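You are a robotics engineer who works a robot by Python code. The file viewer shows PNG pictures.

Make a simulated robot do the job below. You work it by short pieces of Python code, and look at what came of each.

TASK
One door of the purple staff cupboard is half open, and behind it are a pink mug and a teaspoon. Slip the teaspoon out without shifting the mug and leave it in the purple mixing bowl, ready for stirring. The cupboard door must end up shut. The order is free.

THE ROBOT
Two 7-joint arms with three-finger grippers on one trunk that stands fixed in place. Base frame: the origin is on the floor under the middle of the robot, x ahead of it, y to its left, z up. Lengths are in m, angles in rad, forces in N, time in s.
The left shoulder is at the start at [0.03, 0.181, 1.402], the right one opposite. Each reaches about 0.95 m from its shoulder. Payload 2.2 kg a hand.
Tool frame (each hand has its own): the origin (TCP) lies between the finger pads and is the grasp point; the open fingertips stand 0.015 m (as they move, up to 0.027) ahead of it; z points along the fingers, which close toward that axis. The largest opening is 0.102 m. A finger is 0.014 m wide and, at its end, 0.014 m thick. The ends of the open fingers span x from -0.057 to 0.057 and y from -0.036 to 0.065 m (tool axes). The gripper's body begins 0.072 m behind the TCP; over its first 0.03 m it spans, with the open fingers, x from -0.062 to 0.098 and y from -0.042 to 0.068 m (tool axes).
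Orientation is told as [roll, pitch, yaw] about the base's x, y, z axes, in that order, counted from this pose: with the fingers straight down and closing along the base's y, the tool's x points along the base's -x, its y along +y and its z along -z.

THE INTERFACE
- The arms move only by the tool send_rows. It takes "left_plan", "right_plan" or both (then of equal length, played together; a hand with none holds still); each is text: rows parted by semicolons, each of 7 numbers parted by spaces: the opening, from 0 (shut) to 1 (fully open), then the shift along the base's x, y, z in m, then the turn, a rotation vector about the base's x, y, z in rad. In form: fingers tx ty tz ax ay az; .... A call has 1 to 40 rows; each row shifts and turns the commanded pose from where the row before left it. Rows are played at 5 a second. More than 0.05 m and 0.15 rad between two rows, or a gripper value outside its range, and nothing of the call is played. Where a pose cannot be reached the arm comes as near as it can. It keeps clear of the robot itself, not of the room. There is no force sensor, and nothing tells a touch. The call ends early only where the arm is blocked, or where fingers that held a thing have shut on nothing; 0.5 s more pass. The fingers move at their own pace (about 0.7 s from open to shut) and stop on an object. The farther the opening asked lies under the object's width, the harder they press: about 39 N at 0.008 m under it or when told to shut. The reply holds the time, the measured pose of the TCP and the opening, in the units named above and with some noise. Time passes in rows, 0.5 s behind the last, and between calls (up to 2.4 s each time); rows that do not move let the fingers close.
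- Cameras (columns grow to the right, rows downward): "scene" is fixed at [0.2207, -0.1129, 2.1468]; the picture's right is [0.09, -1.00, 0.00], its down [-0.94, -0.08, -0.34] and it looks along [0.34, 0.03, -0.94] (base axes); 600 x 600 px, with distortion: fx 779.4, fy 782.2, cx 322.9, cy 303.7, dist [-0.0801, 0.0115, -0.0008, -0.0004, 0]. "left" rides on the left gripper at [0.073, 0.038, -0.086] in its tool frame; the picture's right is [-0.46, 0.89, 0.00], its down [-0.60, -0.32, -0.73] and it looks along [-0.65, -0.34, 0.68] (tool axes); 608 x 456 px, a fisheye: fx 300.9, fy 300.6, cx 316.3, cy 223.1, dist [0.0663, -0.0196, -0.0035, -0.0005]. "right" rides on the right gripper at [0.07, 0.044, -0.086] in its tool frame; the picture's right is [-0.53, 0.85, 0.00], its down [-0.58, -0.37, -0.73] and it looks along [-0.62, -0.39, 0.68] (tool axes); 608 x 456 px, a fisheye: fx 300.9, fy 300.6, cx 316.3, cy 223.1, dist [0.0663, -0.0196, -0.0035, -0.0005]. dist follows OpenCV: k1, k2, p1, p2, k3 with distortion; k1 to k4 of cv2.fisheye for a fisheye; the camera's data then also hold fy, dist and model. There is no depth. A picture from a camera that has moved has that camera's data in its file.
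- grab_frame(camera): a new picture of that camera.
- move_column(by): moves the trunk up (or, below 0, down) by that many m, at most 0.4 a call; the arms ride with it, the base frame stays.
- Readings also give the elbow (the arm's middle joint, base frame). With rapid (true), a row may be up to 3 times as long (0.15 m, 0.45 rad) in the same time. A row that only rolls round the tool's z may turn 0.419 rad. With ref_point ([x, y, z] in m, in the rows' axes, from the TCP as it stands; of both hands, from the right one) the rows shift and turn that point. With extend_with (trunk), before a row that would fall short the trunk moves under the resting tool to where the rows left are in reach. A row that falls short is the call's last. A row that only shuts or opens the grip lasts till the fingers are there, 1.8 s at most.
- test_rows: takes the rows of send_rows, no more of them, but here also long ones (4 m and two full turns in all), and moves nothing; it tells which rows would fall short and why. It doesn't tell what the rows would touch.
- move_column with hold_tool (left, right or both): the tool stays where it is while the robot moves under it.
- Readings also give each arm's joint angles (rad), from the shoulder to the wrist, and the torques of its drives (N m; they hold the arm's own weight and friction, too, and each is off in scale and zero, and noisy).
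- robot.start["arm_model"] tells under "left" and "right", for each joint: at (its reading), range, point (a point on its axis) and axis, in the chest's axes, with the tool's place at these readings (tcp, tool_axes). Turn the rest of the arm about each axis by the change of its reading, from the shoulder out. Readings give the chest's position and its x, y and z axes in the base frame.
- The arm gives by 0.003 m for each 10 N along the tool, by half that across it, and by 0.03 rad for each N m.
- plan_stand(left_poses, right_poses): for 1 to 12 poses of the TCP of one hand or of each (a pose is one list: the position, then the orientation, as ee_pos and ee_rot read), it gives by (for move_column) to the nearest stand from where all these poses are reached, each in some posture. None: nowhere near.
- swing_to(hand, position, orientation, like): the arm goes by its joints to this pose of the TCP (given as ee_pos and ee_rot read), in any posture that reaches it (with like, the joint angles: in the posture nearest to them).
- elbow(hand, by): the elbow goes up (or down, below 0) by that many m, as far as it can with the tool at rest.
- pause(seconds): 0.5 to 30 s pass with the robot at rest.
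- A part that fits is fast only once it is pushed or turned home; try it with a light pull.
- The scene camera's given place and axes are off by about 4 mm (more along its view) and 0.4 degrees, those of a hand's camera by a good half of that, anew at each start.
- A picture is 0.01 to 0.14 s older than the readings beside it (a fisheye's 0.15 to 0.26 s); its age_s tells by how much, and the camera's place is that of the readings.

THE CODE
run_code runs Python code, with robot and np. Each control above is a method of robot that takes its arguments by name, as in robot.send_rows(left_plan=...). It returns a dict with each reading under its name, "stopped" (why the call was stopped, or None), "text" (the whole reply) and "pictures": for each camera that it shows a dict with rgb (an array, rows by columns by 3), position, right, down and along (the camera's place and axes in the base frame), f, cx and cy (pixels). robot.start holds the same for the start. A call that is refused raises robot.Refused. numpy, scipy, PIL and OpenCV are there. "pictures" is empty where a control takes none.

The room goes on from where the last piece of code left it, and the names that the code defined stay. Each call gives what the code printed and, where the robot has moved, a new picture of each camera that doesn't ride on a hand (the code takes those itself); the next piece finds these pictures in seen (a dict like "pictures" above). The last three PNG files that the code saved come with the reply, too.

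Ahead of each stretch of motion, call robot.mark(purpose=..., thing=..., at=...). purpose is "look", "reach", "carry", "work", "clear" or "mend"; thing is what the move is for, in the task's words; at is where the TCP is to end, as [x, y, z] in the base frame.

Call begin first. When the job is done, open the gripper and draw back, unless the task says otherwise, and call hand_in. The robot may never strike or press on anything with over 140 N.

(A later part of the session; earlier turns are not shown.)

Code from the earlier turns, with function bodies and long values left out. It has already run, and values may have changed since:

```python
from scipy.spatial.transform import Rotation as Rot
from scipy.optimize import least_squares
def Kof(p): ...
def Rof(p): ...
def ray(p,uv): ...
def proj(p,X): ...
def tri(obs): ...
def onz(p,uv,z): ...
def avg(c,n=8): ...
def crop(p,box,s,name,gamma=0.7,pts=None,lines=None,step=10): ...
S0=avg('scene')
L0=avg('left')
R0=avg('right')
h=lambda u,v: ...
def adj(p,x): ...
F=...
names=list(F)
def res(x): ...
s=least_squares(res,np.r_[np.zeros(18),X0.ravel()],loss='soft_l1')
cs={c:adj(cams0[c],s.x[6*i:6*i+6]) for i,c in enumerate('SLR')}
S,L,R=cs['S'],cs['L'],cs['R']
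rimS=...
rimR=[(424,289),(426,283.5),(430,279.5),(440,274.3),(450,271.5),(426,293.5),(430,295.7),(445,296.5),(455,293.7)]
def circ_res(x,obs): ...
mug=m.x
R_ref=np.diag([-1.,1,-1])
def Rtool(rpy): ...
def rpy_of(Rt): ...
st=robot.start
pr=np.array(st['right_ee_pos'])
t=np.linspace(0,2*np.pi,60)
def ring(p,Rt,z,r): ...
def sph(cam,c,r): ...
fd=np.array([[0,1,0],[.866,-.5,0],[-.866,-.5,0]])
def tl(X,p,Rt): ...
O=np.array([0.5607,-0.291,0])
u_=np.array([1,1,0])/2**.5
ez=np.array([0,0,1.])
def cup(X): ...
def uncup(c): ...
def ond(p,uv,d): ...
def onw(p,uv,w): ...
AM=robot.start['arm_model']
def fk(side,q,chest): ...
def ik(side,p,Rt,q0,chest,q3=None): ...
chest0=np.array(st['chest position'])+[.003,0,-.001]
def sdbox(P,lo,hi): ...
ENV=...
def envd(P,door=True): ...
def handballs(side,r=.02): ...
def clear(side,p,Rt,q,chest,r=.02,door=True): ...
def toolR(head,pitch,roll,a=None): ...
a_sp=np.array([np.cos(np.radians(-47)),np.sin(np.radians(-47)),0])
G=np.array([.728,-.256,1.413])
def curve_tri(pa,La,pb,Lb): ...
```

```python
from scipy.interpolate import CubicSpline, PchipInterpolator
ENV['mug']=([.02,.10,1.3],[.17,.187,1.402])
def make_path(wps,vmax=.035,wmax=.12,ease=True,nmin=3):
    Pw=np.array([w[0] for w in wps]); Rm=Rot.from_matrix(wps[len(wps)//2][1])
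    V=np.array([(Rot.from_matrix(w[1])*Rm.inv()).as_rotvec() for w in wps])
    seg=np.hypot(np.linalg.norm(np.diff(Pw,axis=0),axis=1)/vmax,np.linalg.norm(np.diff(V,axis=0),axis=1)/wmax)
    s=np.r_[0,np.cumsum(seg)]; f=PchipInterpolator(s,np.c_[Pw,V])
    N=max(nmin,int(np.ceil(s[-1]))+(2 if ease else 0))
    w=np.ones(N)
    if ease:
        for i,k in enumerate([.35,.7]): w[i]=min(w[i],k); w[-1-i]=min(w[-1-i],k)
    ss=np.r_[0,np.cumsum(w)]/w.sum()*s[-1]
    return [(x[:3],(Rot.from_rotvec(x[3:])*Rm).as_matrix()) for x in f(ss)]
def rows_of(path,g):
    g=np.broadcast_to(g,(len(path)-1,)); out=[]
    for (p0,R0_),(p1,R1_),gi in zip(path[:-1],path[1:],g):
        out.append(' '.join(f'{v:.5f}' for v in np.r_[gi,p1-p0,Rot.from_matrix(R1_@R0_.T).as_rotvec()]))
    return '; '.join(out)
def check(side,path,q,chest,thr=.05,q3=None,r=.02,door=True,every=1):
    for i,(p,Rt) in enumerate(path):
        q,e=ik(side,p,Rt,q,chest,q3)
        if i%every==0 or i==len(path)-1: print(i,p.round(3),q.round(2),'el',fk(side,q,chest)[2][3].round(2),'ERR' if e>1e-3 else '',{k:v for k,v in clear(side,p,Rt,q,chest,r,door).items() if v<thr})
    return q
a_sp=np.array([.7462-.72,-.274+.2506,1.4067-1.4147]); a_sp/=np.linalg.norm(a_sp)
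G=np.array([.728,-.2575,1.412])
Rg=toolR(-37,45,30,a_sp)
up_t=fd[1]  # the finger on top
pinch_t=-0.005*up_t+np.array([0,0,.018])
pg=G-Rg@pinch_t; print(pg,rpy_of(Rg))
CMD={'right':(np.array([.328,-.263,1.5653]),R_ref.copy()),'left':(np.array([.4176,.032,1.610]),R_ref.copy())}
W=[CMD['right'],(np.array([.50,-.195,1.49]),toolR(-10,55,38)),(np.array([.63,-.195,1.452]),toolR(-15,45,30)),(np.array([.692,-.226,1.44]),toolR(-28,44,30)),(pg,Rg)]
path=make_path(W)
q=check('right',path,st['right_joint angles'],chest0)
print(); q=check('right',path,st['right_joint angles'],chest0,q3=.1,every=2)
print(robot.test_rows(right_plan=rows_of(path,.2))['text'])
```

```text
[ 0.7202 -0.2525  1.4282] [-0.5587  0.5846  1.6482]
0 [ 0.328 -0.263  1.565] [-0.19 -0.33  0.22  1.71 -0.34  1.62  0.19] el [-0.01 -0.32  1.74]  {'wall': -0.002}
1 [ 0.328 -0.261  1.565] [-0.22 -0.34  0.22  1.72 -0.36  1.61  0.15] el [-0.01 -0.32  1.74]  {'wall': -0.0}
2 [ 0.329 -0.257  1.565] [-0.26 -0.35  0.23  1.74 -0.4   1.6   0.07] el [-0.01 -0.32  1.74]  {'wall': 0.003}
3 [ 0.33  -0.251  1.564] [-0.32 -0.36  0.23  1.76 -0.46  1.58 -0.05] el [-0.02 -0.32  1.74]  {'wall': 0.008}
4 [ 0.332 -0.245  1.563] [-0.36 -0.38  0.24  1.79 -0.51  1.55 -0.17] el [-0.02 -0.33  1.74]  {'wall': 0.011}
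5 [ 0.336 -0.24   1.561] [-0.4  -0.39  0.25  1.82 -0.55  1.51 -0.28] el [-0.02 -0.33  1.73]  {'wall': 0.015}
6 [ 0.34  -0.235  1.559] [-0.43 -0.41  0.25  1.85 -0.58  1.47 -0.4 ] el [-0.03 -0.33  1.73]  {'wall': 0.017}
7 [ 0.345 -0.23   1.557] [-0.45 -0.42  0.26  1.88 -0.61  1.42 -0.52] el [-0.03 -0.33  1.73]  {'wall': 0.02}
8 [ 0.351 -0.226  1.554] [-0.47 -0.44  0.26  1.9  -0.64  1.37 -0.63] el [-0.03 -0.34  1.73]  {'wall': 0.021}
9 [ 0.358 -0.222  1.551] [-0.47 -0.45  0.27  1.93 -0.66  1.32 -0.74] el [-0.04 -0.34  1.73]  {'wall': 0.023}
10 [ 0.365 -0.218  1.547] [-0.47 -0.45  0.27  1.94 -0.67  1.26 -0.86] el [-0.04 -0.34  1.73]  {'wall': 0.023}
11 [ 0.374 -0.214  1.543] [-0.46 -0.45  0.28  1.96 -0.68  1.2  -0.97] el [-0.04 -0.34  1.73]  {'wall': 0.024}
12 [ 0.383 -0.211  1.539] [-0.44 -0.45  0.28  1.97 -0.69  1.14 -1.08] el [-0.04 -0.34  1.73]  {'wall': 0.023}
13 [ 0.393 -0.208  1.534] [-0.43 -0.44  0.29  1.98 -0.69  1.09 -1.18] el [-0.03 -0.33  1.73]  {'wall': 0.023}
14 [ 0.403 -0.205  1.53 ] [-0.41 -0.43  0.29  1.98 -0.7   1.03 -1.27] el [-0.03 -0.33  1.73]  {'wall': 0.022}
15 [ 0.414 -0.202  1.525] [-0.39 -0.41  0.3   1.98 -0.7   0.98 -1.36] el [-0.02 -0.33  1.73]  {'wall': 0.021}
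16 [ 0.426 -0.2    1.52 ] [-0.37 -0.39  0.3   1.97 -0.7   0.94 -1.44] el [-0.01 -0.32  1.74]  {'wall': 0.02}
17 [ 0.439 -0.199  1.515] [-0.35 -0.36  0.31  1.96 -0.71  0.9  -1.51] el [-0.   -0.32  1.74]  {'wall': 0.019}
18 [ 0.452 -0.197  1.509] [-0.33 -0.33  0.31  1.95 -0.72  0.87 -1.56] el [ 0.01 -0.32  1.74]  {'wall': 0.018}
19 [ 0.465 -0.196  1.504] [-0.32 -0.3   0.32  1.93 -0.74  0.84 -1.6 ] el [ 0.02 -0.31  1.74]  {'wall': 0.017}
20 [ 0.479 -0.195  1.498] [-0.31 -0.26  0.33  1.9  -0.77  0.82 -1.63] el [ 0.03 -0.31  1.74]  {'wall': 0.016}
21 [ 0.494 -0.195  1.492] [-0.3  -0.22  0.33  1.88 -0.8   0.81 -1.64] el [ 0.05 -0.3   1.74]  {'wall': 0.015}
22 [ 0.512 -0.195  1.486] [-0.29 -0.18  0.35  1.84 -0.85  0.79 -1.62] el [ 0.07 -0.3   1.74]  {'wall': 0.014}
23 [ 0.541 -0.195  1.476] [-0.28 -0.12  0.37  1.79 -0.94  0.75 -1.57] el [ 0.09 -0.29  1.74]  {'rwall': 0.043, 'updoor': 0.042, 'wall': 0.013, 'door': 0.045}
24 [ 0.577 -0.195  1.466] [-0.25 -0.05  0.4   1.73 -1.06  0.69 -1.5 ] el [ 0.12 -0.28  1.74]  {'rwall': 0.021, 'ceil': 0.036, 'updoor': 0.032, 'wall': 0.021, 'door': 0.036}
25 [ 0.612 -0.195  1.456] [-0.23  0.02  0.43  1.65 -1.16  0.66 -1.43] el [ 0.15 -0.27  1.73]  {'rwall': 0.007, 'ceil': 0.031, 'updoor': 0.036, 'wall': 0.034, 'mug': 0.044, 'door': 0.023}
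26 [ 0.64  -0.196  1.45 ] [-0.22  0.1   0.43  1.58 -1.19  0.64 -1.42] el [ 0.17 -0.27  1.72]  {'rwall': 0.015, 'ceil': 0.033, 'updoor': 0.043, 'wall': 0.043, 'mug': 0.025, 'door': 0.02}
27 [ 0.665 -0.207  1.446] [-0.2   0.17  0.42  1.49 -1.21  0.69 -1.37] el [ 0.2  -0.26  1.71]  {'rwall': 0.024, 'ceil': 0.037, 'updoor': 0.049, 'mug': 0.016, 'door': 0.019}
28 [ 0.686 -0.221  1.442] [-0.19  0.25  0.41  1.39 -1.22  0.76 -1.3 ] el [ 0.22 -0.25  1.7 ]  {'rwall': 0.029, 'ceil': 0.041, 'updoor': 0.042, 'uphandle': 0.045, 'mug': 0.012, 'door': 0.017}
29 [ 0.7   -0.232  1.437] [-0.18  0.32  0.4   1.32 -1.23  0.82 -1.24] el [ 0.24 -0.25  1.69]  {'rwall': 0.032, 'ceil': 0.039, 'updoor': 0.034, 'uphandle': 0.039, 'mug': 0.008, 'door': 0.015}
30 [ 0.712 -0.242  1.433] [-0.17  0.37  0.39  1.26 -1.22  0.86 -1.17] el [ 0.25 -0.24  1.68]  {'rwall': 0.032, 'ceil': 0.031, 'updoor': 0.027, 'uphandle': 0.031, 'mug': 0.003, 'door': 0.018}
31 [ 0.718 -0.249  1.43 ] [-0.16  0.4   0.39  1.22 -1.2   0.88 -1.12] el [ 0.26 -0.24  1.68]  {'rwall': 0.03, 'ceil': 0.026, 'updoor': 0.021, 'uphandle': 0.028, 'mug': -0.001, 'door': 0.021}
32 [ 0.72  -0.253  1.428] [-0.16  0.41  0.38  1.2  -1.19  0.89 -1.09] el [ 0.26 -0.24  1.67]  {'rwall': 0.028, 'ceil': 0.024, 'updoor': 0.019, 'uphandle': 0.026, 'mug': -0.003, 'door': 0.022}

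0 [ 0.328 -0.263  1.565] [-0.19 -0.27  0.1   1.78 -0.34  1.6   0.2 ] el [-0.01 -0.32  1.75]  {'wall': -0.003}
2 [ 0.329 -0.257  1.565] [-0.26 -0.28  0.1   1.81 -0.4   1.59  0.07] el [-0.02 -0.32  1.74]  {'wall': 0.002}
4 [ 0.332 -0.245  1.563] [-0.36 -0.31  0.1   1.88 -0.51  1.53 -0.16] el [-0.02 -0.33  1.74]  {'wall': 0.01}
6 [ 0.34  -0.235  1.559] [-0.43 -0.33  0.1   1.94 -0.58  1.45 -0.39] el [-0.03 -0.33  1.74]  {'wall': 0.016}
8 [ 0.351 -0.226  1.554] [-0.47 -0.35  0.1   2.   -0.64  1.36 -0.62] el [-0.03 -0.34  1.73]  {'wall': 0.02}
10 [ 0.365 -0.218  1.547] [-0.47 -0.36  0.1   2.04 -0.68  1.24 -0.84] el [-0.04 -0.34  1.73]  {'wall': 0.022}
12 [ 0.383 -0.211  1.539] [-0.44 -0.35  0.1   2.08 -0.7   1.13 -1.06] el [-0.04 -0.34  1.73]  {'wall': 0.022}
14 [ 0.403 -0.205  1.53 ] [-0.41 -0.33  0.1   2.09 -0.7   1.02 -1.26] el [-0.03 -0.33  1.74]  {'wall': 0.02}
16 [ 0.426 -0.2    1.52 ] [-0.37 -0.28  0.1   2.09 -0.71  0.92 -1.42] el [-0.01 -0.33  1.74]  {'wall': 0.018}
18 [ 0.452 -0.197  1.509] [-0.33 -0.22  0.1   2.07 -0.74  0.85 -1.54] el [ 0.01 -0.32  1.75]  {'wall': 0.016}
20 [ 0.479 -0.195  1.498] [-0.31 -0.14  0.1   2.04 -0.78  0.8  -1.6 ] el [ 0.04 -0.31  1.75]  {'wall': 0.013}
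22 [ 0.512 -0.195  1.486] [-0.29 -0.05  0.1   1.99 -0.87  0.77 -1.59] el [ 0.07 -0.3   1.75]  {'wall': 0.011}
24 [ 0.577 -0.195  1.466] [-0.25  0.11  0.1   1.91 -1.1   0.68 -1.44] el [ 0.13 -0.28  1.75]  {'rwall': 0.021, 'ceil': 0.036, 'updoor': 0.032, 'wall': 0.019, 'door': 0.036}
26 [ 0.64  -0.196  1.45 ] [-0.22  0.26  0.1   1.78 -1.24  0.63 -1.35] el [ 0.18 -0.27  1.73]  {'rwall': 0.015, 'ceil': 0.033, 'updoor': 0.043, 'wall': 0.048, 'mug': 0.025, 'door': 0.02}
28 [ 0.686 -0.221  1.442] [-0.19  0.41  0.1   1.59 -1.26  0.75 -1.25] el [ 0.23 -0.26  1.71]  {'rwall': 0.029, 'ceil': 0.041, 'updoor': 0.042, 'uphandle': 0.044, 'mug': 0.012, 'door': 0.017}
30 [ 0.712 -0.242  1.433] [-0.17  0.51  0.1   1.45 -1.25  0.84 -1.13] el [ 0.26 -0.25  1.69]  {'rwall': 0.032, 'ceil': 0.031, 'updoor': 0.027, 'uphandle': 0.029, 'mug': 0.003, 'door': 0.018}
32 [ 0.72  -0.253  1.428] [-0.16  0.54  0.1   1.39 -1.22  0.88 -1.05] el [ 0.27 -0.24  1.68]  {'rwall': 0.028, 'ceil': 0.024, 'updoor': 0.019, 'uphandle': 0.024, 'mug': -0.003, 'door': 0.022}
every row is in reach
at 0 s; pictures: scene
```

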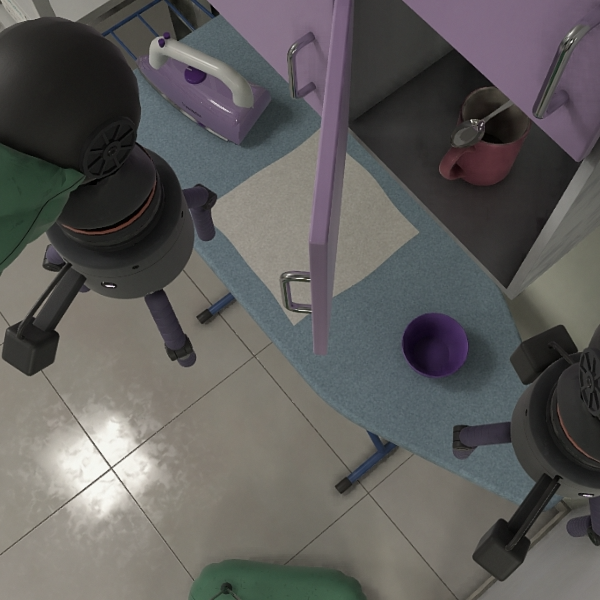

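```python
W=[CMD['right'],(np.array([.50,-.172,1.49]),toolR(-10,55,38)),(np.array([.63,-.188,1.455]),toolR(-13,45,20)),(np.array([.692,-.226,1.442]),toolR(-27,44,30)),(pg,Rg)]
path=make_path(W,vmax=.04,wmax=.135)
qg=check('right',path,st['right_joint angles'],chest0,thr=.04)
Bc=np.array([.611,-.2575,.913])
hd=-25; hv=np.array([np.cos(np.radians(hd)),np.sin(np.radians(hd)),0])
Rp=toolR(hd,25,38); pp=Bc+hv*.03-Rp@pinch_t
W2=W[:0:-1][:3]+[(np.array([.52,-.19,1.43]),toolR(-13,45,25)),(np.array([.52,-.2,1.2]),toolR(-15,38,30)),(pp+[-.01,0,.1],toolR(hd,28,38)),(pp,Rp)]
print(); q=check('right',make_path(W2),qg,chest0,thr=.05)
```

```text
.32  1.74]  {'wall': 0.009}
4 [ 0.334 -0.231  1.561] [-0.39 -0.37  0.25  1.79 -0.48  1.55 -0.09] el [-0.02 -0.33  1.74]  {'wall': 0.013}
5 [ 0.338 -0.223  1.559] [-0.43 -0.37  0.26  1.81 -0.52  1.51 -0.19] el [-0.02 -0.33  1.74]  {'wall': 0.017}
6 [ 0.343 -0.215  1.556] [-0.47 -0.38  0.26  1.84 -0.56  1.47 -0.29] el [-0.02 -0.33  1.73]  {'wall': 0.02}
7 [ 0.349 -0.208  1.553] [-0.49 -0.38  0.27  1.86 -0.59  1.43 -0.39] el [-0.02 -0.33  1.73]  {'wall': 0.022}
8 [ 0.356 -0.202  1.549] [-0.51 -0.39  0.28  1.88 -0.62  1.39 -0.49] el [-0.01 -0.33  1.73]  {'wall': 0.023}
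9 [ 0.365 -0.196  1.545] [-0.52 -0.39  0.29  1.89 -0.64  1.34 -0.59] el [-0.01 -0.33  1.73]  {'wall': 0.024}
10 [ 0.374 -0.191  1.541] [-0.52 -0.39  0.29  1.91 -0.67  1.29 -0.69] el [-0.01 -0.33  1.73]  {'wall': 0.025}
11 [ 0.384 -0.187  1.537] [-0.52 -0.38  0.3   1.92 -0.69  1.23 -0.79] el [-0.01 -0.33  1.73]  {'wall': 0.026}
12 [ 0.394 -0.183  1.532] [-0.51 -0.37  0.31  1.93 -0.71  1.18 -0.9 ] el [-0.01 -0.33  1.74]  {'wall': 0.025}
13 [ 0.406 -0.18   1.527] [-0.49 -0.36  0.31  1.93 -0.73  1.12 -1.  ] el [-0.   -0.32  1.74]  {'wall': 0.025}
14 [ 0.418 -0.178  1.522] [-0.47 -0.35  0.32  1.93 -0.74  1.07 -1.09] el [ 0.   -0.32  1.74]  {'wall': 0.025}
15 [ 0.431 -0.176  1.517] [-0.45 -0.33  0.32  1.93 -0.76  1.02 -1.19] el [ 0.01 -0.32  1.74]  {'wall': 0.023}
16 [ 0.445 -0.174  1.511] [-0.43 -0.3   0.33  1.92 -0.77  0.97 -1.28] el [ 0.02 -0.31  1.74]  {'wall': 0.023}
17 [ 0.459 -0.173  1.505] [-0.41 -0.27  0.33  1.91 -0.79  0.92 -1.36] el [ 0.03 -0.31  1.74]  {'wall': 0.021}
18 [ 0.474 -0.172  1.5  ] [-0.39 -0.24  0.33  1.9  -0.8   0.88 -1.44] el [ 0.04 -0.3   1.74]  {'wall': 0.02, 'door': 0.039}
19 [ 0.489 -0.172  1.494] [-0.37 -0.21  0.34  1.88 -0.82  0.85 -1.52] el [ 0.05 -0.3   1.75]  {'wall': 0.019, 'door': 0.034}
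20 [ 0.506 -0.172  1.488] [-0.35 -0.17  0.34  1.85 -0.85  0.82 -1.58] el [ 0.07 -0.29  1.75]  {'wall': 0.017, 'door': 0.03}
21 [ 0.533 -0.174  1.48 ] [-0.32 -0.11  0.35  1.81 -0.91  0.77 -1.63] el [ 0.09 -0.29  1.74]  {'wall': 0.015, 'door': 0.026}
22 [ 0.567 -0.178  1.471] [-0.29 -0.04  0.37  1.75 -1.01  0.71 -1.64] el [ 0.12 -0.28  1.74]  {'rwall': 0.033, 'ceil': 0.039, 'updoor': 0.031, 'wall': 0.021, 'door': 0.026}
23 [ 0.602 -0.183  1.462] [-0.26  0.03  0.38  1.69 -1.11  0.66 -1.64] el [ 0.14 -0.27  1.73]  {'rwall': 0.022, 'ceil': 0.024, 'updoor': 0.024, 'wall': 0.033, 'door': 0.02}
24 [ 0.63  -0.188  1.455] [-0.23  0.09  0.39  1.63 -1.17  0.62 -1.63] el [ 0.16 -0.27  1.73]  {'rwall': 0.027, 'ceil': 0.02, 'updoor': 0.028, 'mug': 0.037, 'door': 0.02}
25 [ 0.651 -0.196  1.451] [-0.21  0.13  0.4   1.57 -1.2   0.63 -1.57] el [ 0.18 -0.26  1.72]  {'rwall': 0.032, 'ceil': 0.024, 'updoor': 0.035, 'mug': 0.024, 'door': 0.021}
26 [ 0.669 -0.208  1.447] [-0.2   0.19  0.4   1.49 -1.22  0.68 -1.46] el [ 0.2  -0.26  1.71]  {'rwall': 0.032, 'ceil': 0.031, 'mug': 0.017, 'door': 0.02}
27 [ 0.685 -0.22   1.444] [-0.19  0.25  0.4   1.41 -1.22  0.74 -1.34] el [ 0.22 -0.25  1.7 ]  {'rwall': 0.03, 'ceil': 0.038, 'mug': 0.014, 'door': 0.018}
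28 [ 0.698 -0.231  1.44 ] [-0.18  0.3   0.4   1.34 -1.22  0.79 -1.26] el [ 0.23 -0.25  1.69]  {'rwall': 0.03, 'ceil': 0.038, 'updoor': 0.033, 'uphandle': 0.038, 'mug': 0.01, 'door': 0.019}
29 [ 0.71  -0.242  1.434] [-0.17  0.36  0.39  1.27 -1.21  0.84 -1.18] el [ 0.25 -0.25  1.68]  {'rwall': 0.029, 'ceil': 0.031, 'updoor': 0.027, 'uphandle': 0.03, 'mug': 0.004, 'door': 0.02}
30 [ 0.717 -0.249  1.43 ] [-0.16  0.4   0.38  1.23 -1.2   0.87 -1.12] el [ 0.26 -0.24  1.68]  {'rwall': 0.029, 'ceil': 0.026, 'updoor': 0.021, 'uphandle': 0.027, 'mug': -0.001, 'door': 0.021}
31 [ 0.72  -0.253  1.428] [-0.16  0.41  0.38  1.2  -1.19  0.89 -1.09] el [ 0.26 -0.24  1.67]  {'rwall': 0.028, 'ceil': 0.024, 'updoor': 0.019, 'uphandle': 0.026, 'mug': -0.003, 'door': 0.022}

0 [ 0.72  -0.253  1.428] [-0.16  0.41  0.38  1.2  -1.19  0.89 -1.09] el [ 0.26 -0.24  1.67]  {'rwall': 0.028, 'ceil': 0.024, 'updoor': 0.019, 'uphandle': 0.026, 'mug': -0.003, 'door': 0.022}
1 [ 0.717 -0.249  1.43 ] [-0.16  0.4   0.38  1.22 -1.2   0.88 -1.12] el [ 0.26 -0.24  1.68]  {'rwall': 0.029, 'ceil': 0.026, 'updoor': 0.021, 'uphandle': 0.027, 'mug': -0.001, 'door': 0.022}
2 [ 0.711 -0.243  1.434] [-0.17  0.36  0.39  1.26 -1.21  0.85 -1.17] el [ 0.25 -0.24  1.68]  {'rwall': 0.029, 'ceil': 0.03, 'updoor': 0.026, 'uphandle': 0.03, 'mug': 0.003, 'door': 0.02}
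3 [ 0.701 -0.234  1.439] [-0.18  0.32  0.4   1.32 -1.22  0.8  -1.24] el [ 0.24 -0.25  1.69]  {'rwall': 0.03, 'ceil': 0.036, 'updoor': 0.031, 'uphandle': 0.036, 'mug': 0.009, 'door': 0.019}
4 [ 0.69  -0.224  1.443] [-0.19  0.27  0.4   1.38 -1.22  0.76 -1.31] el [ 0.22 -0.25  1.7 ]  {'rwall': 0.03, 'ceil': 0.04, 'updoor': 0.038, 'uphandle': 0.041, 'mug': 0.013, 'door': 0.018}
5 [ 0.677 -0.213  1.447] [-0.2   0.22  0.4   1.44 -1.21  0.71 -1.41] el [ 0.21 -0.26  1.71]  {'rwall': 0.033, 'ceil': 0.033, 'updoor': 0.044, 'uphandle': 0.048, 'mug': 0.017, 'door': 0.018}
6 [ 0.663 -0.2    1.451] [-0.21  0.17  0.4   1.51 -1.19  0.67 -1.53] el [ 0.19 -0.26  1.71]  {'rwall': 0.035, 'ceil': 0.025, 'updoor': 0.037, 'mug': 0.023, 'door': 0.019}
7 [ 0.646 -0.191  1.454] [-0.22  0.13  0.39  1.57 -1.16  0.63 -1.62] el [ 0.18 -0.26  1.72]  {'rwall': 0.034, 'ceil': 0.02, 'updoor': 0.03, 'wall': 0.045, 'mug': 0.029, 'door': 0.019}
8 [ 0.626 -0.188  1.455] [-0.23  0.07  0.4   1.64 -1.17  0.62 -1.62] el [ 0.16 -0.27  1.73]  {'rwall': 0.025, 'ceil': 0.02, 'updoor': 0.029, 'wall': 0.039, 'mug': 0.038, 'door': 0.02}
9 [ 0.589 -0.188  1.451] [-0.25 -0.04  0.44  1.74 -1.21  0.62 -1.54] el [ 0.13 -0.28  1.73]  {'rwall': 0.02, 'ceil': 0.037, 'updoor': 0.037, 'wall': 0.026, 'door': 0.027}
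10 [ 0.547 -0.189  1.443] [-0.26 -0.16  0.49  1.85 -1.26  0.62 -1.44] el [ 0.1  -0.29  1.74]  {'rwall': 0.046, 'wall': 0.015, 'door': 0.036}
11 [ 0.521 -0.19   1.433] [-0.27 -0.24  0.53  1.93 -1.31  0.62 -1.34] el [ 0.08 -0.29  1.73]  {'wall': 0.017, 'door': 0.041}
12 [ 0.52  -0.191  1.418] [-0.26 -0.25  0.58  1.93 -1.37  0.61 -1.26] el [ 0.08 -0.29  1.73]  {'wall': 0.017, 'door': 0.042}
13 [ 0.52  -0.192  1.392] [-0.23 -0.27  0.66  1.92 -1.5   0.58 -1.12] el [ 0.09 -0.29  1.72]  {'wall': 0.017, 'door': 0.042}
14 [ 0.52  -0.193  1.359] [-0.2  -0.29  0.79  1.9  -1.68  0.56 -0.93] el [ 0.1  -0.28  1.71]  {'wall': 0.02, 'door': 0.043}
15 [ 0.52  -0.194  1.32 ] [-0.16 -0.31  0.95  1.84 -1.88  0.56 -0.73] el [ 0.12 -0.27  1.69]  {'wall': 0.025, 'door': 0.044}
16 [ 0.52  -0.195  1.28 ] [-0.11 -0.33  1.11  1.77 -2.07  0.58 -0.54] el [ 0.13 -0.27  1.67]  {'wall': 0.033, 'door': 0.045}
17 [ 0.52  -0.197  1.241] [-0.07 -0.33  1.26  1.69 -2.24  0.61 -0.37] el [ 0.15 -0.26  1.65]  {'wall': 0.039, 'door': 0.047}
18 [ 0.52  -0.199  1.207] [-0.03 -0.3   1.38  1.61 -2.38  0.66 -0.24] el [ 0.16 -0.26  1.62]  {'wall': 0.043}
19 [ 0.523 -0.204  1.178] [ 0.01 -0.26  1.46  1.52 -2.47  0.71 -0.14] el [ 0.17 -0.26  1.6 ]  {'wall': 0.046}
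20 [ 0.534 -0.213  1.153] [ 0.05 -0.17  1.52  1.41 -2.54  0.75 -0.06] el [ 0.19 -0.25  1.58]  {'wall': 0.048}
21 [ 0.551 -0.226  1.128] [ 0.09 -0.07  1.56  1.27 -2.59  0.79 -0.  ] el [ 0.21 -0.25  1.55]  {'wall': 0.048}
22 [ 0.571 -0.24   1.104] [ 0.13  0.06  1.57  1.13 -2.62  0.82  0.05] el [ 0.23 -0.25  1.52]  {'wall': 0.047}
23 [ 0.59  -0.252  1.08 ] [ 0.17  0.2   1.56  0.99 -2.64  0.84  0.09] el [ 0.24 -0.25  1.49]  {'wall': 0.045}
24 [ 0.605 -0.261  1.054] [ 0.19  0.35  1.54  0.86 -2.67  0.87  0.13] el [ 0.26 -0.25  1.46]  {'wall': 0.042}
25 [ 0.615 -0.265  1.026] [ 0.22  0.49  1.51  0.75 -2.71  0.89  0.16] el [ 0.27 -0.25  1.43]  {'wall': 0.038}
26 [ 0.62  -0.265  0.995] [ 0.24  0.63  1.48  0.66 -2.76  0.91  0.19] el [ 0.28 -0.25  1.4 ]  {'wall': 0.041}
27 [ 0.623 -0.265  0.962] [ 0.27  0.79  1.43  0.56 -2.8   0.94  0.21] el [ 0.28 -0.24  1.37]  {'wall': 0.048}
28 [ 0.625 -0.265  0.937] [ 0.29  0.91  1.38  0.49 -2.83  0.95  0.22] el [ 0.29 -0.24  1.34]  {'board': 0.047}
29 [ 0.625 -0.265  0.925] [ 0.3   0.96  1.35  0.46 -2.84  0.95  0.23] el [ 0.29 -0.24  1.33]  {'board': 0.035}
at 0 s; pictures: none, as the robot has not moved
```

```python
def go(side,wps,g,vmax=.04,wmax=.135,nmin=3,**kw):
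    path=make_path([CMD[side]]+wps,vmax,wmax,nmin=nmin)
    if callable(g): g=g(len(path)-1)
    r=robot.send_rows(**{side+'_plan':rows_of(path,g)},**kw)
    CMD[side]=path[-1]
    print(r['text']); print('cmd',path[-1][0],rpy_of(path[-1][1]),'stopped',r['stopped'])
    return r
A1=(np.array([.575,-.179,1.468]),toolR(-11,49,26))
p1=make_path([CMD['right'],W[1],A1],.04,.135); check('right',p1,st['right_joint angles'],chest0,thr=.03,every=3)
robot.mark(purpose='reach',thing='teaspoon',at=pg.round(3).tolist())
r=go('right',[W[1],A1],lambda n:np.clip(np.linspace(1,-.1,n),.22,1))
S1=avg('scene');R1=avg('right');L1=avg('left');r1=r
crop(R1,(0,0,608,456),2,'a.png',step=20); crop(L1,(0,0,608,456),2,'b.png',step=20)
```

```text
0 [ 0.328 -0.263  1.565] [-0.19 -0.33  0.22  1.71 -0.34  1.62  0.19] el [-0.01 -0.32  1.74]  {'wall': -0.002}
3 [ 0.331 -0.241  1.564] [-0.31 -0.36  0.23  1.76 -0.41  1.57 -0.02] el [-0.02 -0.32  1.74]  {'wall': 0.007}
6 [ 0.343 -0.215  1.557] [-0.43 -0.37  0.26  1.82 -0.5   1.47 -0.34] el [-0.02 -0.33  1.74]  {'wall': 0.017}
9 [ 0.366 -0.197  1.546] [-0.47 -0.37  0.28  1.86 -0.57  1.34 -0.65] el [-0.01 -0.33  1.74]  {'wall': 0.021}
12 [ 0.396 -0.184  1.532] [-0.47 -0.35  0.3   1.88 -0.63  1.2  -0.96] el [ 0.   -0.32  1.74]  {'wall': 0.023}
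15 [ 0.434 -0.176  1.516] [-0.43 -0.3   0.32  1.89 -0.7   1.05 -1.24] el [ 0.02 -0.31  1.74]  {'wall': 0.022}
18 [ 0.477 -0.172  1.499] [-0.38 -0.23  0.34  1.87 -0.79  0.9  -1.47] el [ 0.05 -0.3   1.74]  {'wall': 0.019}
21 [ 0.541 -0.175  1.478] [-0.31 -0.11  0.37  1.8  -0.93  0.74 -1.63] el [ 0.09 -0.29  1.74]  {'wall': 0.015, 'door': 0.028}
23 [ 0.575 -0.179  1.468] [-0.27 -0.04  0.39  1.74 -1.02  0.68 -1.65] el [ 0.12 -0.28  1.74]  {'rwall': 0.028, 'updoor': 0.029, 'wall': 0.022, 'door': 0.029}
Traceback (most recent call last):
  File "code15", line 12, in <module>
    r=go('right',[W[1],A1],lambda n:np.clip(np.linspace(1,-.1,n),.22,1))
  File "code15", line 5, in go
    r=robot.send_rows(**{side+'_plan':rows_of(path,g)},**kw)
Refused: row 3 steps farther than a row can; nothing moved
at 0 s; pictures: scene
```

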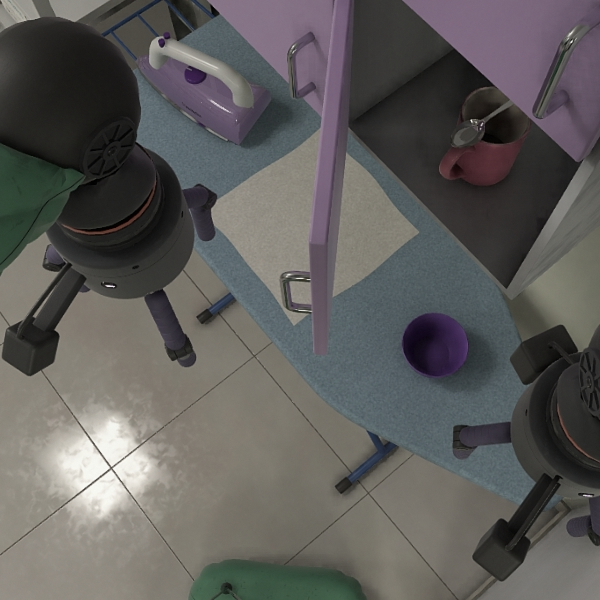

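```python
def make_path(wps,vmax=.035,wmax=.12,ease=True,nmin=3):
    Pw=np.array([w[0] for w in wps]); Rm=Rot.from_matrix(wps[len(wps)//2][1])
    V=np.array([(Rot.from_matrix(w[1])*Rm.inv()).as_rotvec() for w in wps])
    ln=lambda P,V:np.hypot(np.linalg.norm(np.diff(P,axis=0),axis=1)/vmax,np.linalg.norm(np.diff(V,axis=0),axis=1)/wmax)+1e-9
    s=np.r_[0,np.cumsum(ln(Pw,V))]; f=PchipInterpolator(s,np.c_[Pw,V])
    sd=np.linspace(0,s[-1],1000); D=f(sd); al=np.r_[0,np.cumsum(ln(D[:,:3],D[:,3:]))]
    N=max(nmin,int(np.ceil(al[-1]))+(2 if ease else 0))
    w=np.ones(N)
    if ease:
        for i,k in enumerate([.35,.7]): w[i]=min(w[i],k); w[-1-i]=min(w[-1-i],k)
    ss=np.interp(np.r_[0,np.cumsum(w)]/w.sum()*al[-1],al,sd)
    return [(x[:3],(Rot.from_rotvec(x[3:])*Rm).as_matrix()) for x in f(ss)]
robot.mark(purpose='reach',thing='teaspoon',at=pg.round(3).tolist())
r=go('right',[W[1],A1],lambda n:np.clip(np.linspace(1,-.1,n),.22,1))
S1=avg('scene');R1=avg('right');L1=avg('left');r1=r
crop(R1,(0,0,608,456),2,'a.png',step=20); crop(L1,(0,0,608,456),2,'b.png',step=20)
```

```text
clock: 5.4
left_ee_pos: [0.4174, 0.0336, 1.6101]
left_ee_rot: [0.001, 0.001, 0.003]
left_gripper_width: 0.1002
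left_joint angles: [-0.644, 0.276, -0.038, 1.415, -0.281, 1.696, 0.641]
left_joint torques: [-3.33, -9.93, -9.97, -9.49, -0.07, 0.23, -0.17]
left_elbow: [0.1366, 0.2264, 1.7609]
right_ee_pos: [0.5748, -0.1782, 1.4664]
right_ee_rot: [-0.363, 0.629, 2.378]
right_gripper_width: 0.0216
right_joint angles: [-0.279, -0.045, 0.386, 1.744, -1.026, 0.682, -1.639]
right_joint torques: [-5.13, -13.1, -12.89, -8.6, -0.4, -0.35, -0.09]
right_elbow: [0.1154, -0.2785, 1.7391]
right joints allow a turn about the tool's z of: [4.887, -1.396]
trunk travel left (down, up): [-0.487, 0.053]
chest position: [0.0039, -0.0011, 1.4008]
chest axes: [[1.0, 0.0, -0.0023], [0.0, 1.0, 0.0005], [0.0023, -0.0005, 1.0]]
cmd [ 0.575 -0.179  1.468] [-0.3641  0.6306  2.3759] stopped None
at 5 s; pictures: scene, a.png, b.png
```

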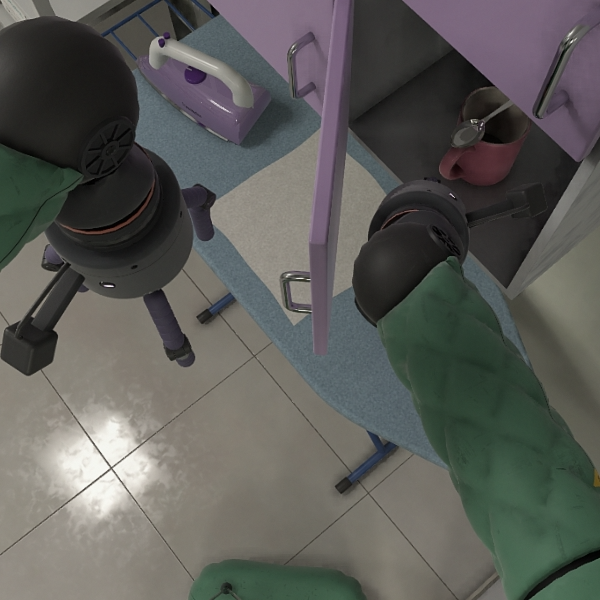

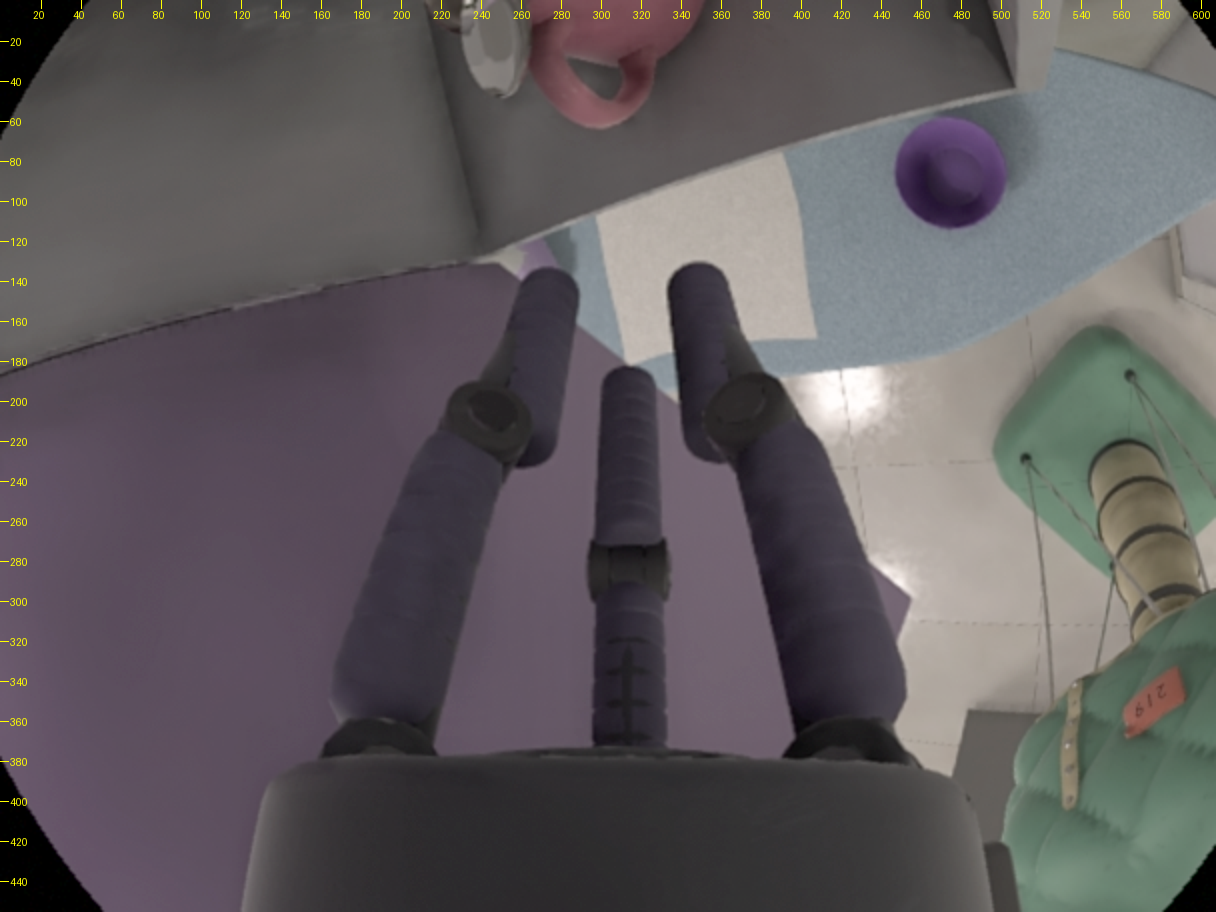

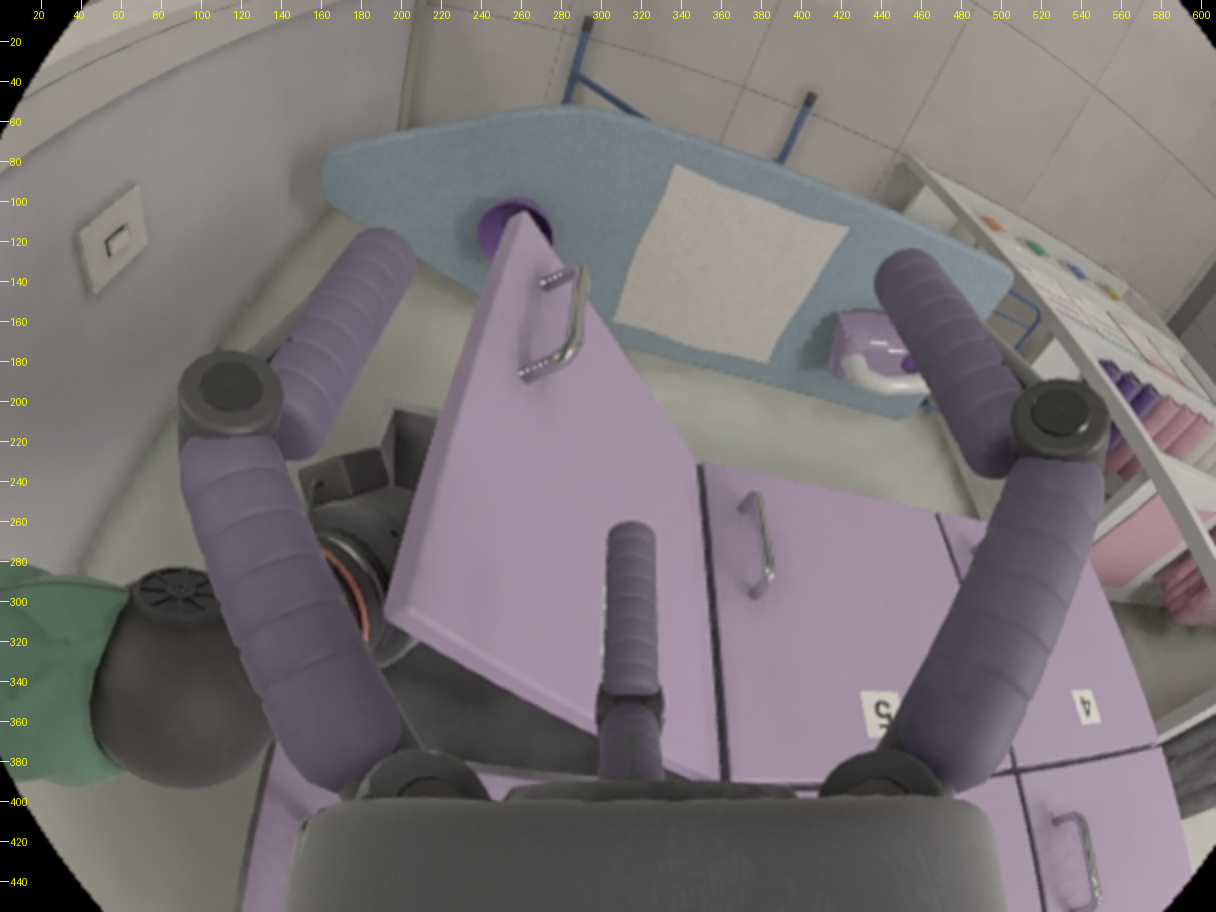

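```python
XF=dict(zip(names,s.x[18:].reshape(-1,3)))
circ=lambda c,rad:np.c_[c[0]+rad*np.cos(t),c[1]+rad*np.sin(t),c[2]+0*t]
crop(R1,(380,20,540,180),6,'a.png',pts=proj(R1,[XF[k] for k in ['clothA','inBR','outBR','bowl','bowlbot']]),lines=[proj(R1,circ(XF['bowl'],.0555))])
crop(R1,(210,0,400,210),5,'b.png',pts=proj(R1,[[.683,-.209,1.407]]),lines=[proj(R1,circ(mug,mug[3]))])
p1_=np.array(r1['right_ee_pos']);R1_=Rtool(r1['right_ee_rot'])
print(tl(R1['position'],p1_,R1_),Rof(R1)@R1_)
camT=tl(R1['position'],p1_,R1_); camR=Rof(R1)@R1_
def camat(p,Rt):
    q=dict(R1); q['position']=p+Rt@camT; M=camR@Rt.T; q['right'],q['down'],q['along']=M; return q
SP=np.array([[.683,-.209,1.407],[.7114,-.2426,1.4167],[.7316,-.2609,1.4111],[.7584,-.2854,1.4032],[.7793,-.3069,1.4014]])
for i in range(24,len(path)): print(i,path[i][0],proj(camat(*path[i]),SP).round().tolist())
```

```text
[ 0.0701  0.0443 -0.0874] [[-0.536   0.8442 -0.0003]
 [-0.5769 -0.3666 -0.7299]
 [-0.6164 -0.391   0.6835]]
24 [ 0.6302 -0.188   1.455 ] [[318.0, 103.0], [301.0, 27.0], [298.0, -8.0], [296.0, -46.0], [293.0, -74.0]]
25 [ 0.6509 -0.1963  1.4508] [[332.0, 137.0], [312.0, 55.0], [306.0, 16.0], [301.0, -26.0], [295.0, -57.0]]
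26 [ 0.6691 -0.2078  1.4475] [[345.0, 175.0], [314.0, 93.0], [304.0, 51.0], [294.0, 6.0], [283.0, -28.0]]
27 [ 0.6848 -0.2202  1.4441] [[361.0, 210.0], [320.0, 130.0], [304.0, 86.0], [287.0, 39.0], [271.0, 5.0]]
28 [ 0.6984 -0.2311  1.4397] [[380.0, 240.0], [329.0, 162.0], [308.0, 117.0], [285.0, 68.0], [265.0, 33.0]]
29 [ 0.7101 -0.2416  1.4344] [[401.0, 267.0], [341.0, 191.0], [314.0, 145.0], [285.0, 94.0], [261.0, 60.0]]
30 [ 0.7171 -0.2489  1.4304] [[417.0, 285.0], [349.0, 211.0], [318.0, 164.0], [286.0, 113.0], [259.0, 79.0]]
31 [ 0.7202 -0.2525  1.4282] [[425.0, 294.0], [354.0, 221.0], [321.0, 173.0], [286.0, 122.0], [258.0, 88.0]]
at 5 s; pictures: a.png, b.png
```

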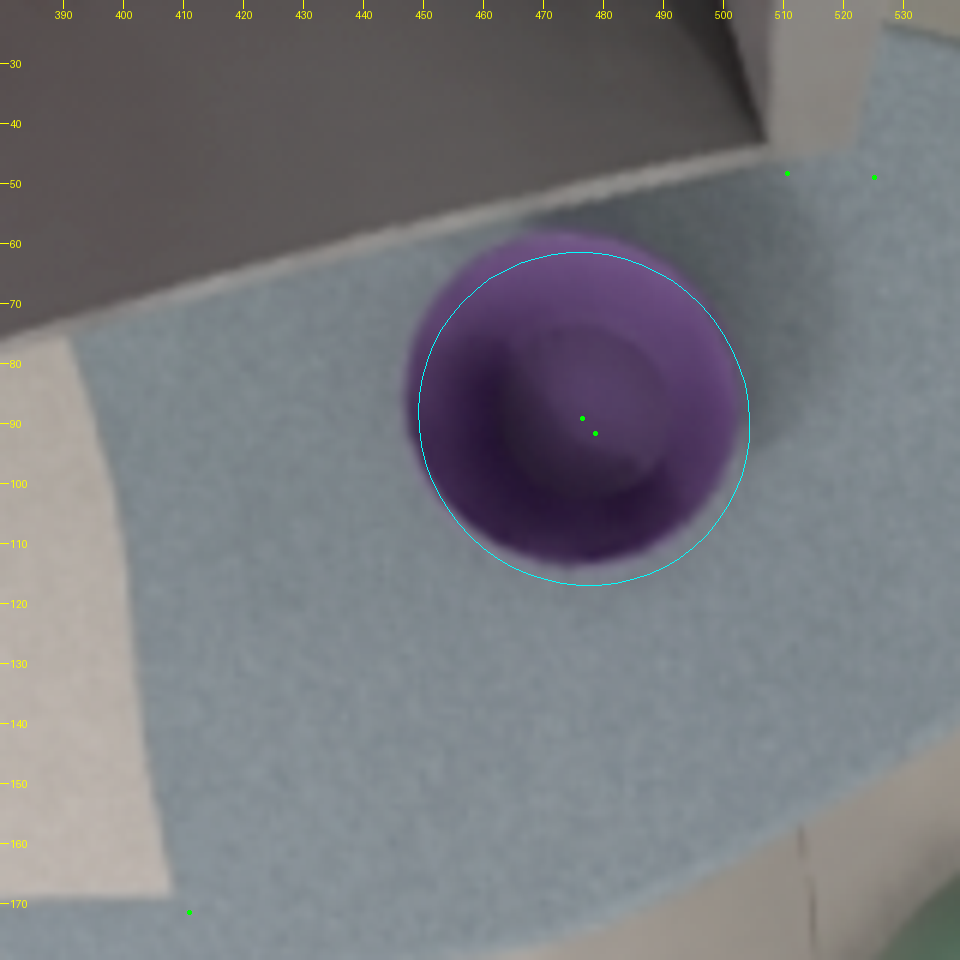

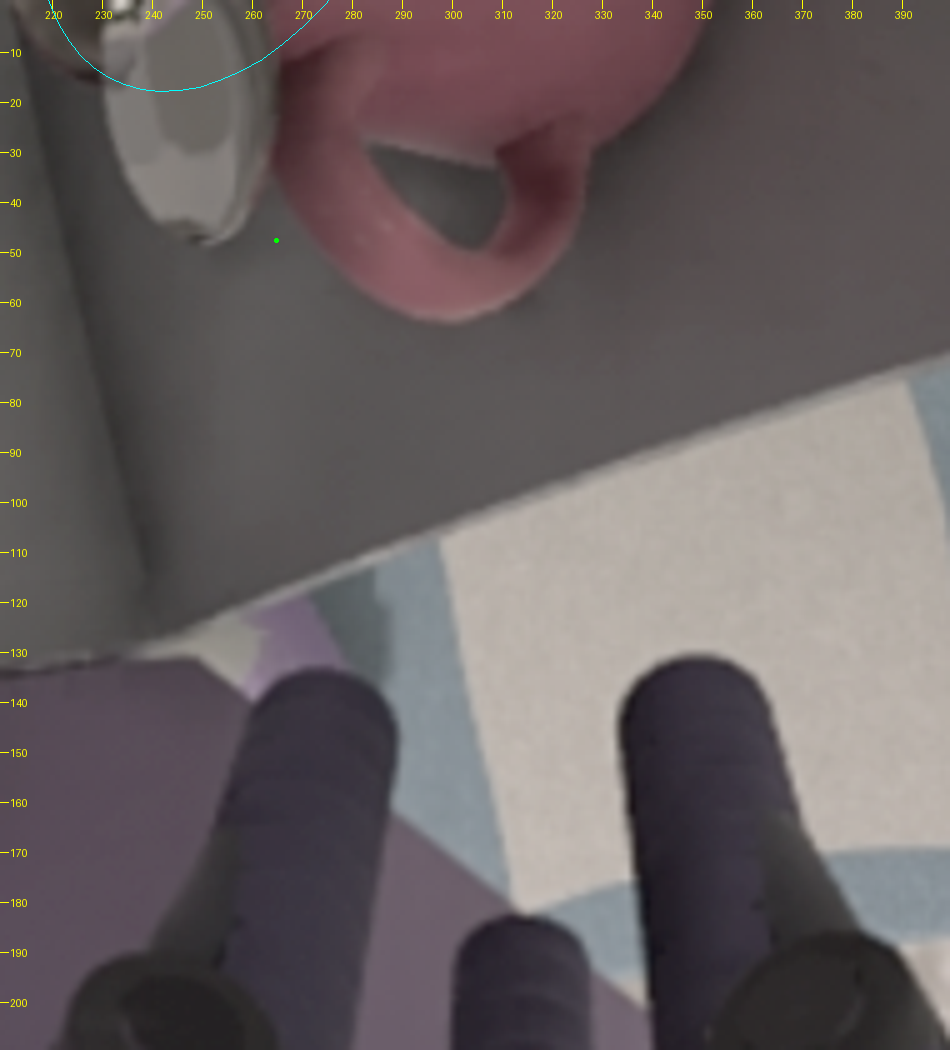

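```python
def adjc(p,x):  # error in the camera's own axes
    M=Rof(p).T; return adj(p,np.r_[M@x[:3],M@x[3:6]])
F['clothA']['R1']=(408.3,169.2); F['inBR']['R1']=(507.3,43.7); F['outBR']['R1']=(522,44.3); F['bowl']['R1']=(474.2,85.7); F['bowlbot']['R1']=(476.6,88)
F['doorBi']['R1']=(455.5,298.5)
F['tip']={'S':(451.3,144.7),'R1':(252,48.5)}
F.pop('foot1',None)
CV={'S':S0,'L':L0,'R':R0,'R1':R1}
RIM={'S':rimS,'R':rimR,'R1':[(214,2),(219,10),(225,14.5),(229.5,16)]}
def planedist(p,uv,x):
    o,d=ray(p,uv); tt=np.linspace(0,2*np.pi,721); C=np.c_[x[0]+x[3]*np.cos(tt),x[1]+x[3]*np.sin(tt),x[2]+0*tt]
    pp=proj(p,C); k=np.argmin(np.linalg.norm(pp[:-1]-uv,axis=1)); e=pp[k+1]-pp[k]; e/=np.linalg.norm(e); w=uv-pp[k]; return e[0]*w[1]-e[1]*w[0]
def BA():
    global cs,XF,mug,cerr
    names=list(F); cn=list(CV); nv=len(cn)
    X0=np.array([tri([(CV[c],uv) for c,uv in F[n].items()])[0] for n in names])
    def getc(x): return {c:adjc(CV[c],x[6*'SLR'.index(c[0]):][:6]+x[18+6*i:][:6]) for i,c in enumerate(cn)}
    k0=18+6*nv
    def res(x):
        cs=getc(x); X=x[k0+4:].reshape(-1,3); r=[]
        for n,Xn in zip(names,X):
            for c,uv in F[n].items(): r+=list((proj(cs[c],Xn)[0]-uv)/0.7)
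        for c,uvs in RIM.items():
            m=x[k0:k0+4]; tt=np.linspace(0,2*np.pi,361); pp=proj(cs[c],np.c_[m[0]+m[3]*np.cos(tt),m[1]+m[3]*np.sin(tt),m[2]+0*tt])
            for uv in uvs:
                k=np.argmin(np.linalg.norm(pp[:-1]-uv,axis=1)); e=pp[k+1]-pp[k]; e/=np.linalg.norm(e); w=uv-pp[k]; r.append((e[0]*w[1]-e[1]*w[0])/1.5)
        sig=np.r_[[.003,.003,.005],[.005]*3,[.002]*3,[.004]*3,[.002]*3,[.004]*3,np.tile([.0008]*3+[.0015]*3,nv)]
        return np.r_[r,x[:k0]/sig]
    s=least_squares(res,np.r_[np.zeros(k0),mug,X0.ravel()],loss='soft_l1',x_scale=.003,max_nfev=30)
    cs=getc(s.x); XF=dict(zip(names,s.x[k0+4:].reshape(-1,3))); mug=s.x[k0:k0+4]; cerr=s.x[:18].reshape(3,6)
    print(s.x[:k0].reshape(-1,6),s.cost,'mug',mug)
    for n in names: print(n,XF[n],[np.round(proj(cs[c],XF[n])[0]-uv,1).tolist() for c,uv in F[n].items()])
BA()
print(curve_tri(cs['R'],[(455,285),(451,287.7),(446,290.7),(440,294.3),(435,297.3),(431,300.3),(426.5,304.3)],cs['S'],[(470,130.5),(483.5,121),(497,111.3),(511,101.3),(545,77.5)]))
```

```text
[[-0.0021  0.002  -0.0003  0.0063 -0.0023  0.0014]
 [ 0.      0.0003  0.0007 -0.     -0.0008  0.0005]
 [ 0.0013  0.0012 -0.0001 -0.0062  0.0012 -0.0008]
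 [-0.0001  0.0001 -0.      0.0004 -0.0002  0.0001]
 [ 0.      0.      0.0001 -0.     -0.0001  0.0001]
 [ 0.      0.0002 -0.0001 -0.0002  0.0001 -0.0005]
 [ 0.0002 -0.0001  0.0001 -0.0003  0.0001  0.0003]] 8.936627836762096 mug [ 0.7303 -0.2568  1.4061  0.0394]
clothA [ 0.6401 -0.018   0.8732] [[-0.0, 0.1], [0.2, 0.3], [0.2, 0.0], [0.4, -0.1]]
clothB [ 0.8374 -0.2258  0.8724] [[-0.0, 0.1], [-0.1, 0.1], [0.1, 0.1]]
inBR [ 0.5619 -0.2903  1.3096] [[0.1, 0.1], [-0.1, 0.2], [-0.1, -0.1], [-0.2, 0.1]]
outBR [ 0.5532 -0.2988  1.2979] [[0.0, -0.2], [-0.3, 0.2], [-0.4, -0.4], [-0.2, 0.2]]
doorBo [ 0.4652 -0.0759  1.3063] [[0.4, 0.2], [0.2, -0.2], [0.3, 0.2]]
doorBi [ 0.4648 -0.0895  1.3079] [[-0.6, 0.1], [-0.3, 0.1], [0.2, 0.6], [0.2, 0.1]]
doorTo [ 0.4654 -0.0768  1.6046] [[-0.1, -0.1], [-0.1, -0.1]]
doorTi [ 0.465  -0.0895  1.6048] [[-0.0, -0.0], [-0.0, -0.0]]
nhT [ 0.7854 -0.0453  1.4496] [[-0.0, -0.0], [-0.0, -0.0]]
nhB [ 0.787  -0.0456  1.3565] [[0.0, 0.0], [0.1, 0.0]]
bowl [ 0.6142 -0.2575  0.9167] [[0.0, -0.1], [-0.2, -0.1], [-0.0, 0.1]]
bowlbot [ 0.6135 -0.2571  0.8661] [[0.2, -0.1], [-0.1, -0.2], [-0.1, 0.2]]
foot2 [0.933  0.3085 0.005 ] [[-0.0, -0.5], [-0.5, -0.4], [-0.0, -0.4]]
neck [ 0.7097 -0.2407  1.4215] [[0.5, -0.0], [0.7, -0.3]]
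tip [ 0.6776 -0.2065  1.4203] [[-0.1, 0.1], [-0.0, -0.1]]
[[ 0.7122 -0.2422  1.4203  0.0001]
 [ 0.7207 -0.2501  1.4183  0.0001]
 [ 0.7324 -0.2605  1.4148  0.    ]
 [ 0.7466 -0.2734  1.4106  0.0001]
 [ 0.7593 -0.285   1.407   0.    ]
 [ 0.7691 -0.2947  1.4055  0.0001]
 [ 0.78   -0.3064  1.4054  0.0002]]
at 5 s; pictures: none, as the robot has not moved
```

```python
ENV['mug']=([.02,.10,1.3],[.17,.187,1.407]); ENV['spoon']=([.02,.127,1.4],[.075,.16,1.422])
ENV['ceil']=([0,0,1.603],[.3,.9,1.93]); ENV['updoor']=([-.017,-.006,1.613],[0,.9,1.93])
a_sp=np.array([.7466-.7207,-.2734+.2501-.001,1.4106-1.4183]); a_sp/=np.linalg.norm(a_sp)
G=np.array([.728,-.2565,1.416]); Rg=toolR(-38,45,30,a_sp); pg=G-Rg@pinch_t
A2=(pg+[-.019,.018,.023],toolR(-33,44,32,a_sp))
Wn=[(np.array([.635,-.19,1.459]),toolR(-15,45,22)),A2]
check('right',make_path([CMD['right']]+Wn,.025,.1),r1['right_joint angles'],chest0,thr=.04,r=.018)
```

```text
0 [ 0.575 -0.179  1.468] [-0.27 -0.04  0.38  1.74 -1.02  0.68 -1.65] el [ 0.12 -0.28  1.74]  {'rwall': 0.028, 'ceil': 0.036, 'updoor': 0.031, 'wall': 0.022, 'door': 0.029}
1 [ 0.582 -0.18   1.467] [-0.27 -0.02  0.39  1.72 -1.04  0.68 -1.64] el [ 0.13 -0.28  1.74]  {'rwall': 0.025, 'ceil': 0.033, 'updoor': 0.029, 'wall': 0.025, 'door': 0.027}
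2 [ 0.597 -0.182  1.464] [-0.26  0.01  0.39  1.69 -1.08  0.67 -1.62] el [ 0.14 -0.27  1.73]  {'rwall': 0.021, 'ceil': 0.027, 'updoor': 0.026, 'wall': 0.031, 'door': 0.024}
3 [ 0.619 -0.186  1.461] [-0.25  0.06  0.4   1.63 -1.13  0.67 -1.6 ] el [ 0.16 -0.27  1.73]  {'rwall': 0.022, 'ceil': 0.021, 'updoor': 0.026, 'wall': 0.038, 'door': 0.018}
4 [ 0.639 -0.192  1.459] [-0.23  0.1   0.4   1.58 -1.17  0.65 -1.57] el [ 0.17 -0.26  1.72]  {'rwall': 0.027, 'ceil': 0.019, 'updoor': 0.029, 'mug': 0.031, 'spoon': 0.022, 'door': 0.018}
5 [ 0.657 -0.198  1.458] [-0.22  0.14  0.41  1.53 -1.22  0.65 -1.5 ] el [ 0.18 -0.26  1.72]  {'rwall': 0.031, 'ceil': 0.022, 'updoor': 0.033, 'mug': 0.025, 'spoon': 0.011, 'door': 0.018}
6 [ 0.67  -0.204  1.457] [-0.21  0.17  0.42  1.48 -1.24  0.67 -1.42] el [ 0.2  -0.26  1.71]  {'rwall': 0.032, 'ceil': 0.026, 'updoor': 0.038, 'mug': 0.023, 'spoon': 0.008, 'door': 0.017}
7 [ 0.68  -0.209  1.456] [-0.21  0.2   0.43  1.44 -1.26  0.7  -1.34] el [ 0.21 -0.26  1.71]  {'rwall': 0.032, 'ceil': 0.029, 'mug': 0.023, 'spoon': 0.008, 'door': 0.015}
8 [ 0.687 -0.214  1.456] [-0.21  0.22  0.43  1.4  -1.27  0.73 -1.26] el [ 0.21 -0.25  1.7 ]  {'rwall': 0.031, 'ceil': 0.033, 'mug': 0.022, 'spoon': 0.007, 'door': 0.013}
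9 [ 0.693 -0.218  1.456] [-0.21  0.24  0.43  1.36 -1.26  0.76 -1.19] el [ 0.22 -0.25  1.7 ]  {'rwall': 0.03, 'ceil': 0.037, 'updoor': 0.037, 'mug': 0.021, 'spoon': 0.006, 'door': 0.012}
10 [ 0.697 -0.222  1.455] [-0.21  0.26  0.43  1.33 -1.25  0.79 -1.12] el [ 0.23 -0.25  1.7 ]  {'rwall': 0.027, 'ceil': 0.034, 'updoor': 0.034, 'mug': 0.02, 'spoon': 0.005, 'door': 0.011}
11 [ 0.699 -0.226  1.455] [-0.2   0.28  0.43  1.3  -1.23  0.82 -1.05] el [ 0.23 -0.24  1.69]  {'rwall': 0.025, 'ceil': 0.031, 'updoor': 0.031, 'mug': 0.019, 'spoon': 0.004, 'door': 0.01}
12 [ 0.701 -0.23   1.455] [-0.2   0.3   0.43  1.28 -1.21  0.85 -0.99] el [ 0.24 -0.24  1.69]  {'rwall': 0.022, 'ceil': 0.028, 'updoor': 0.027, 'uphandle': 0.038, 'mug': 0.019, 'spoon': 0.004, 'door': 0.01}
13 [ 0.701 -0.232  1.455] [-0.2   0.3   0.43  1.26 -1.2   0.87 -0.94] el [ 0.24 -0.24  1.69]  {'rwall': 0.02, 'ceil': 0.027, 'updoor': 0.024, 'uphandle': 0.036, 'mug': 0.018, 'spoon': 0.003, 'door': 0.011}
14 [ 0.701 -0.233  1.455] [-0.2   0.31  0.43  1.25 -1.19  0.88 -0.92] el [ 0.24 -0.24  1.69]  {'rwall': 0.019, 'ceil': 0.026, 'updoor': 0.023, 'uphandle': 0.035, 'mug': 0.018, 'spoon': 0.003, 'door': 0.012}
at 5 s; pictures: none, as the robot has not moved
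```

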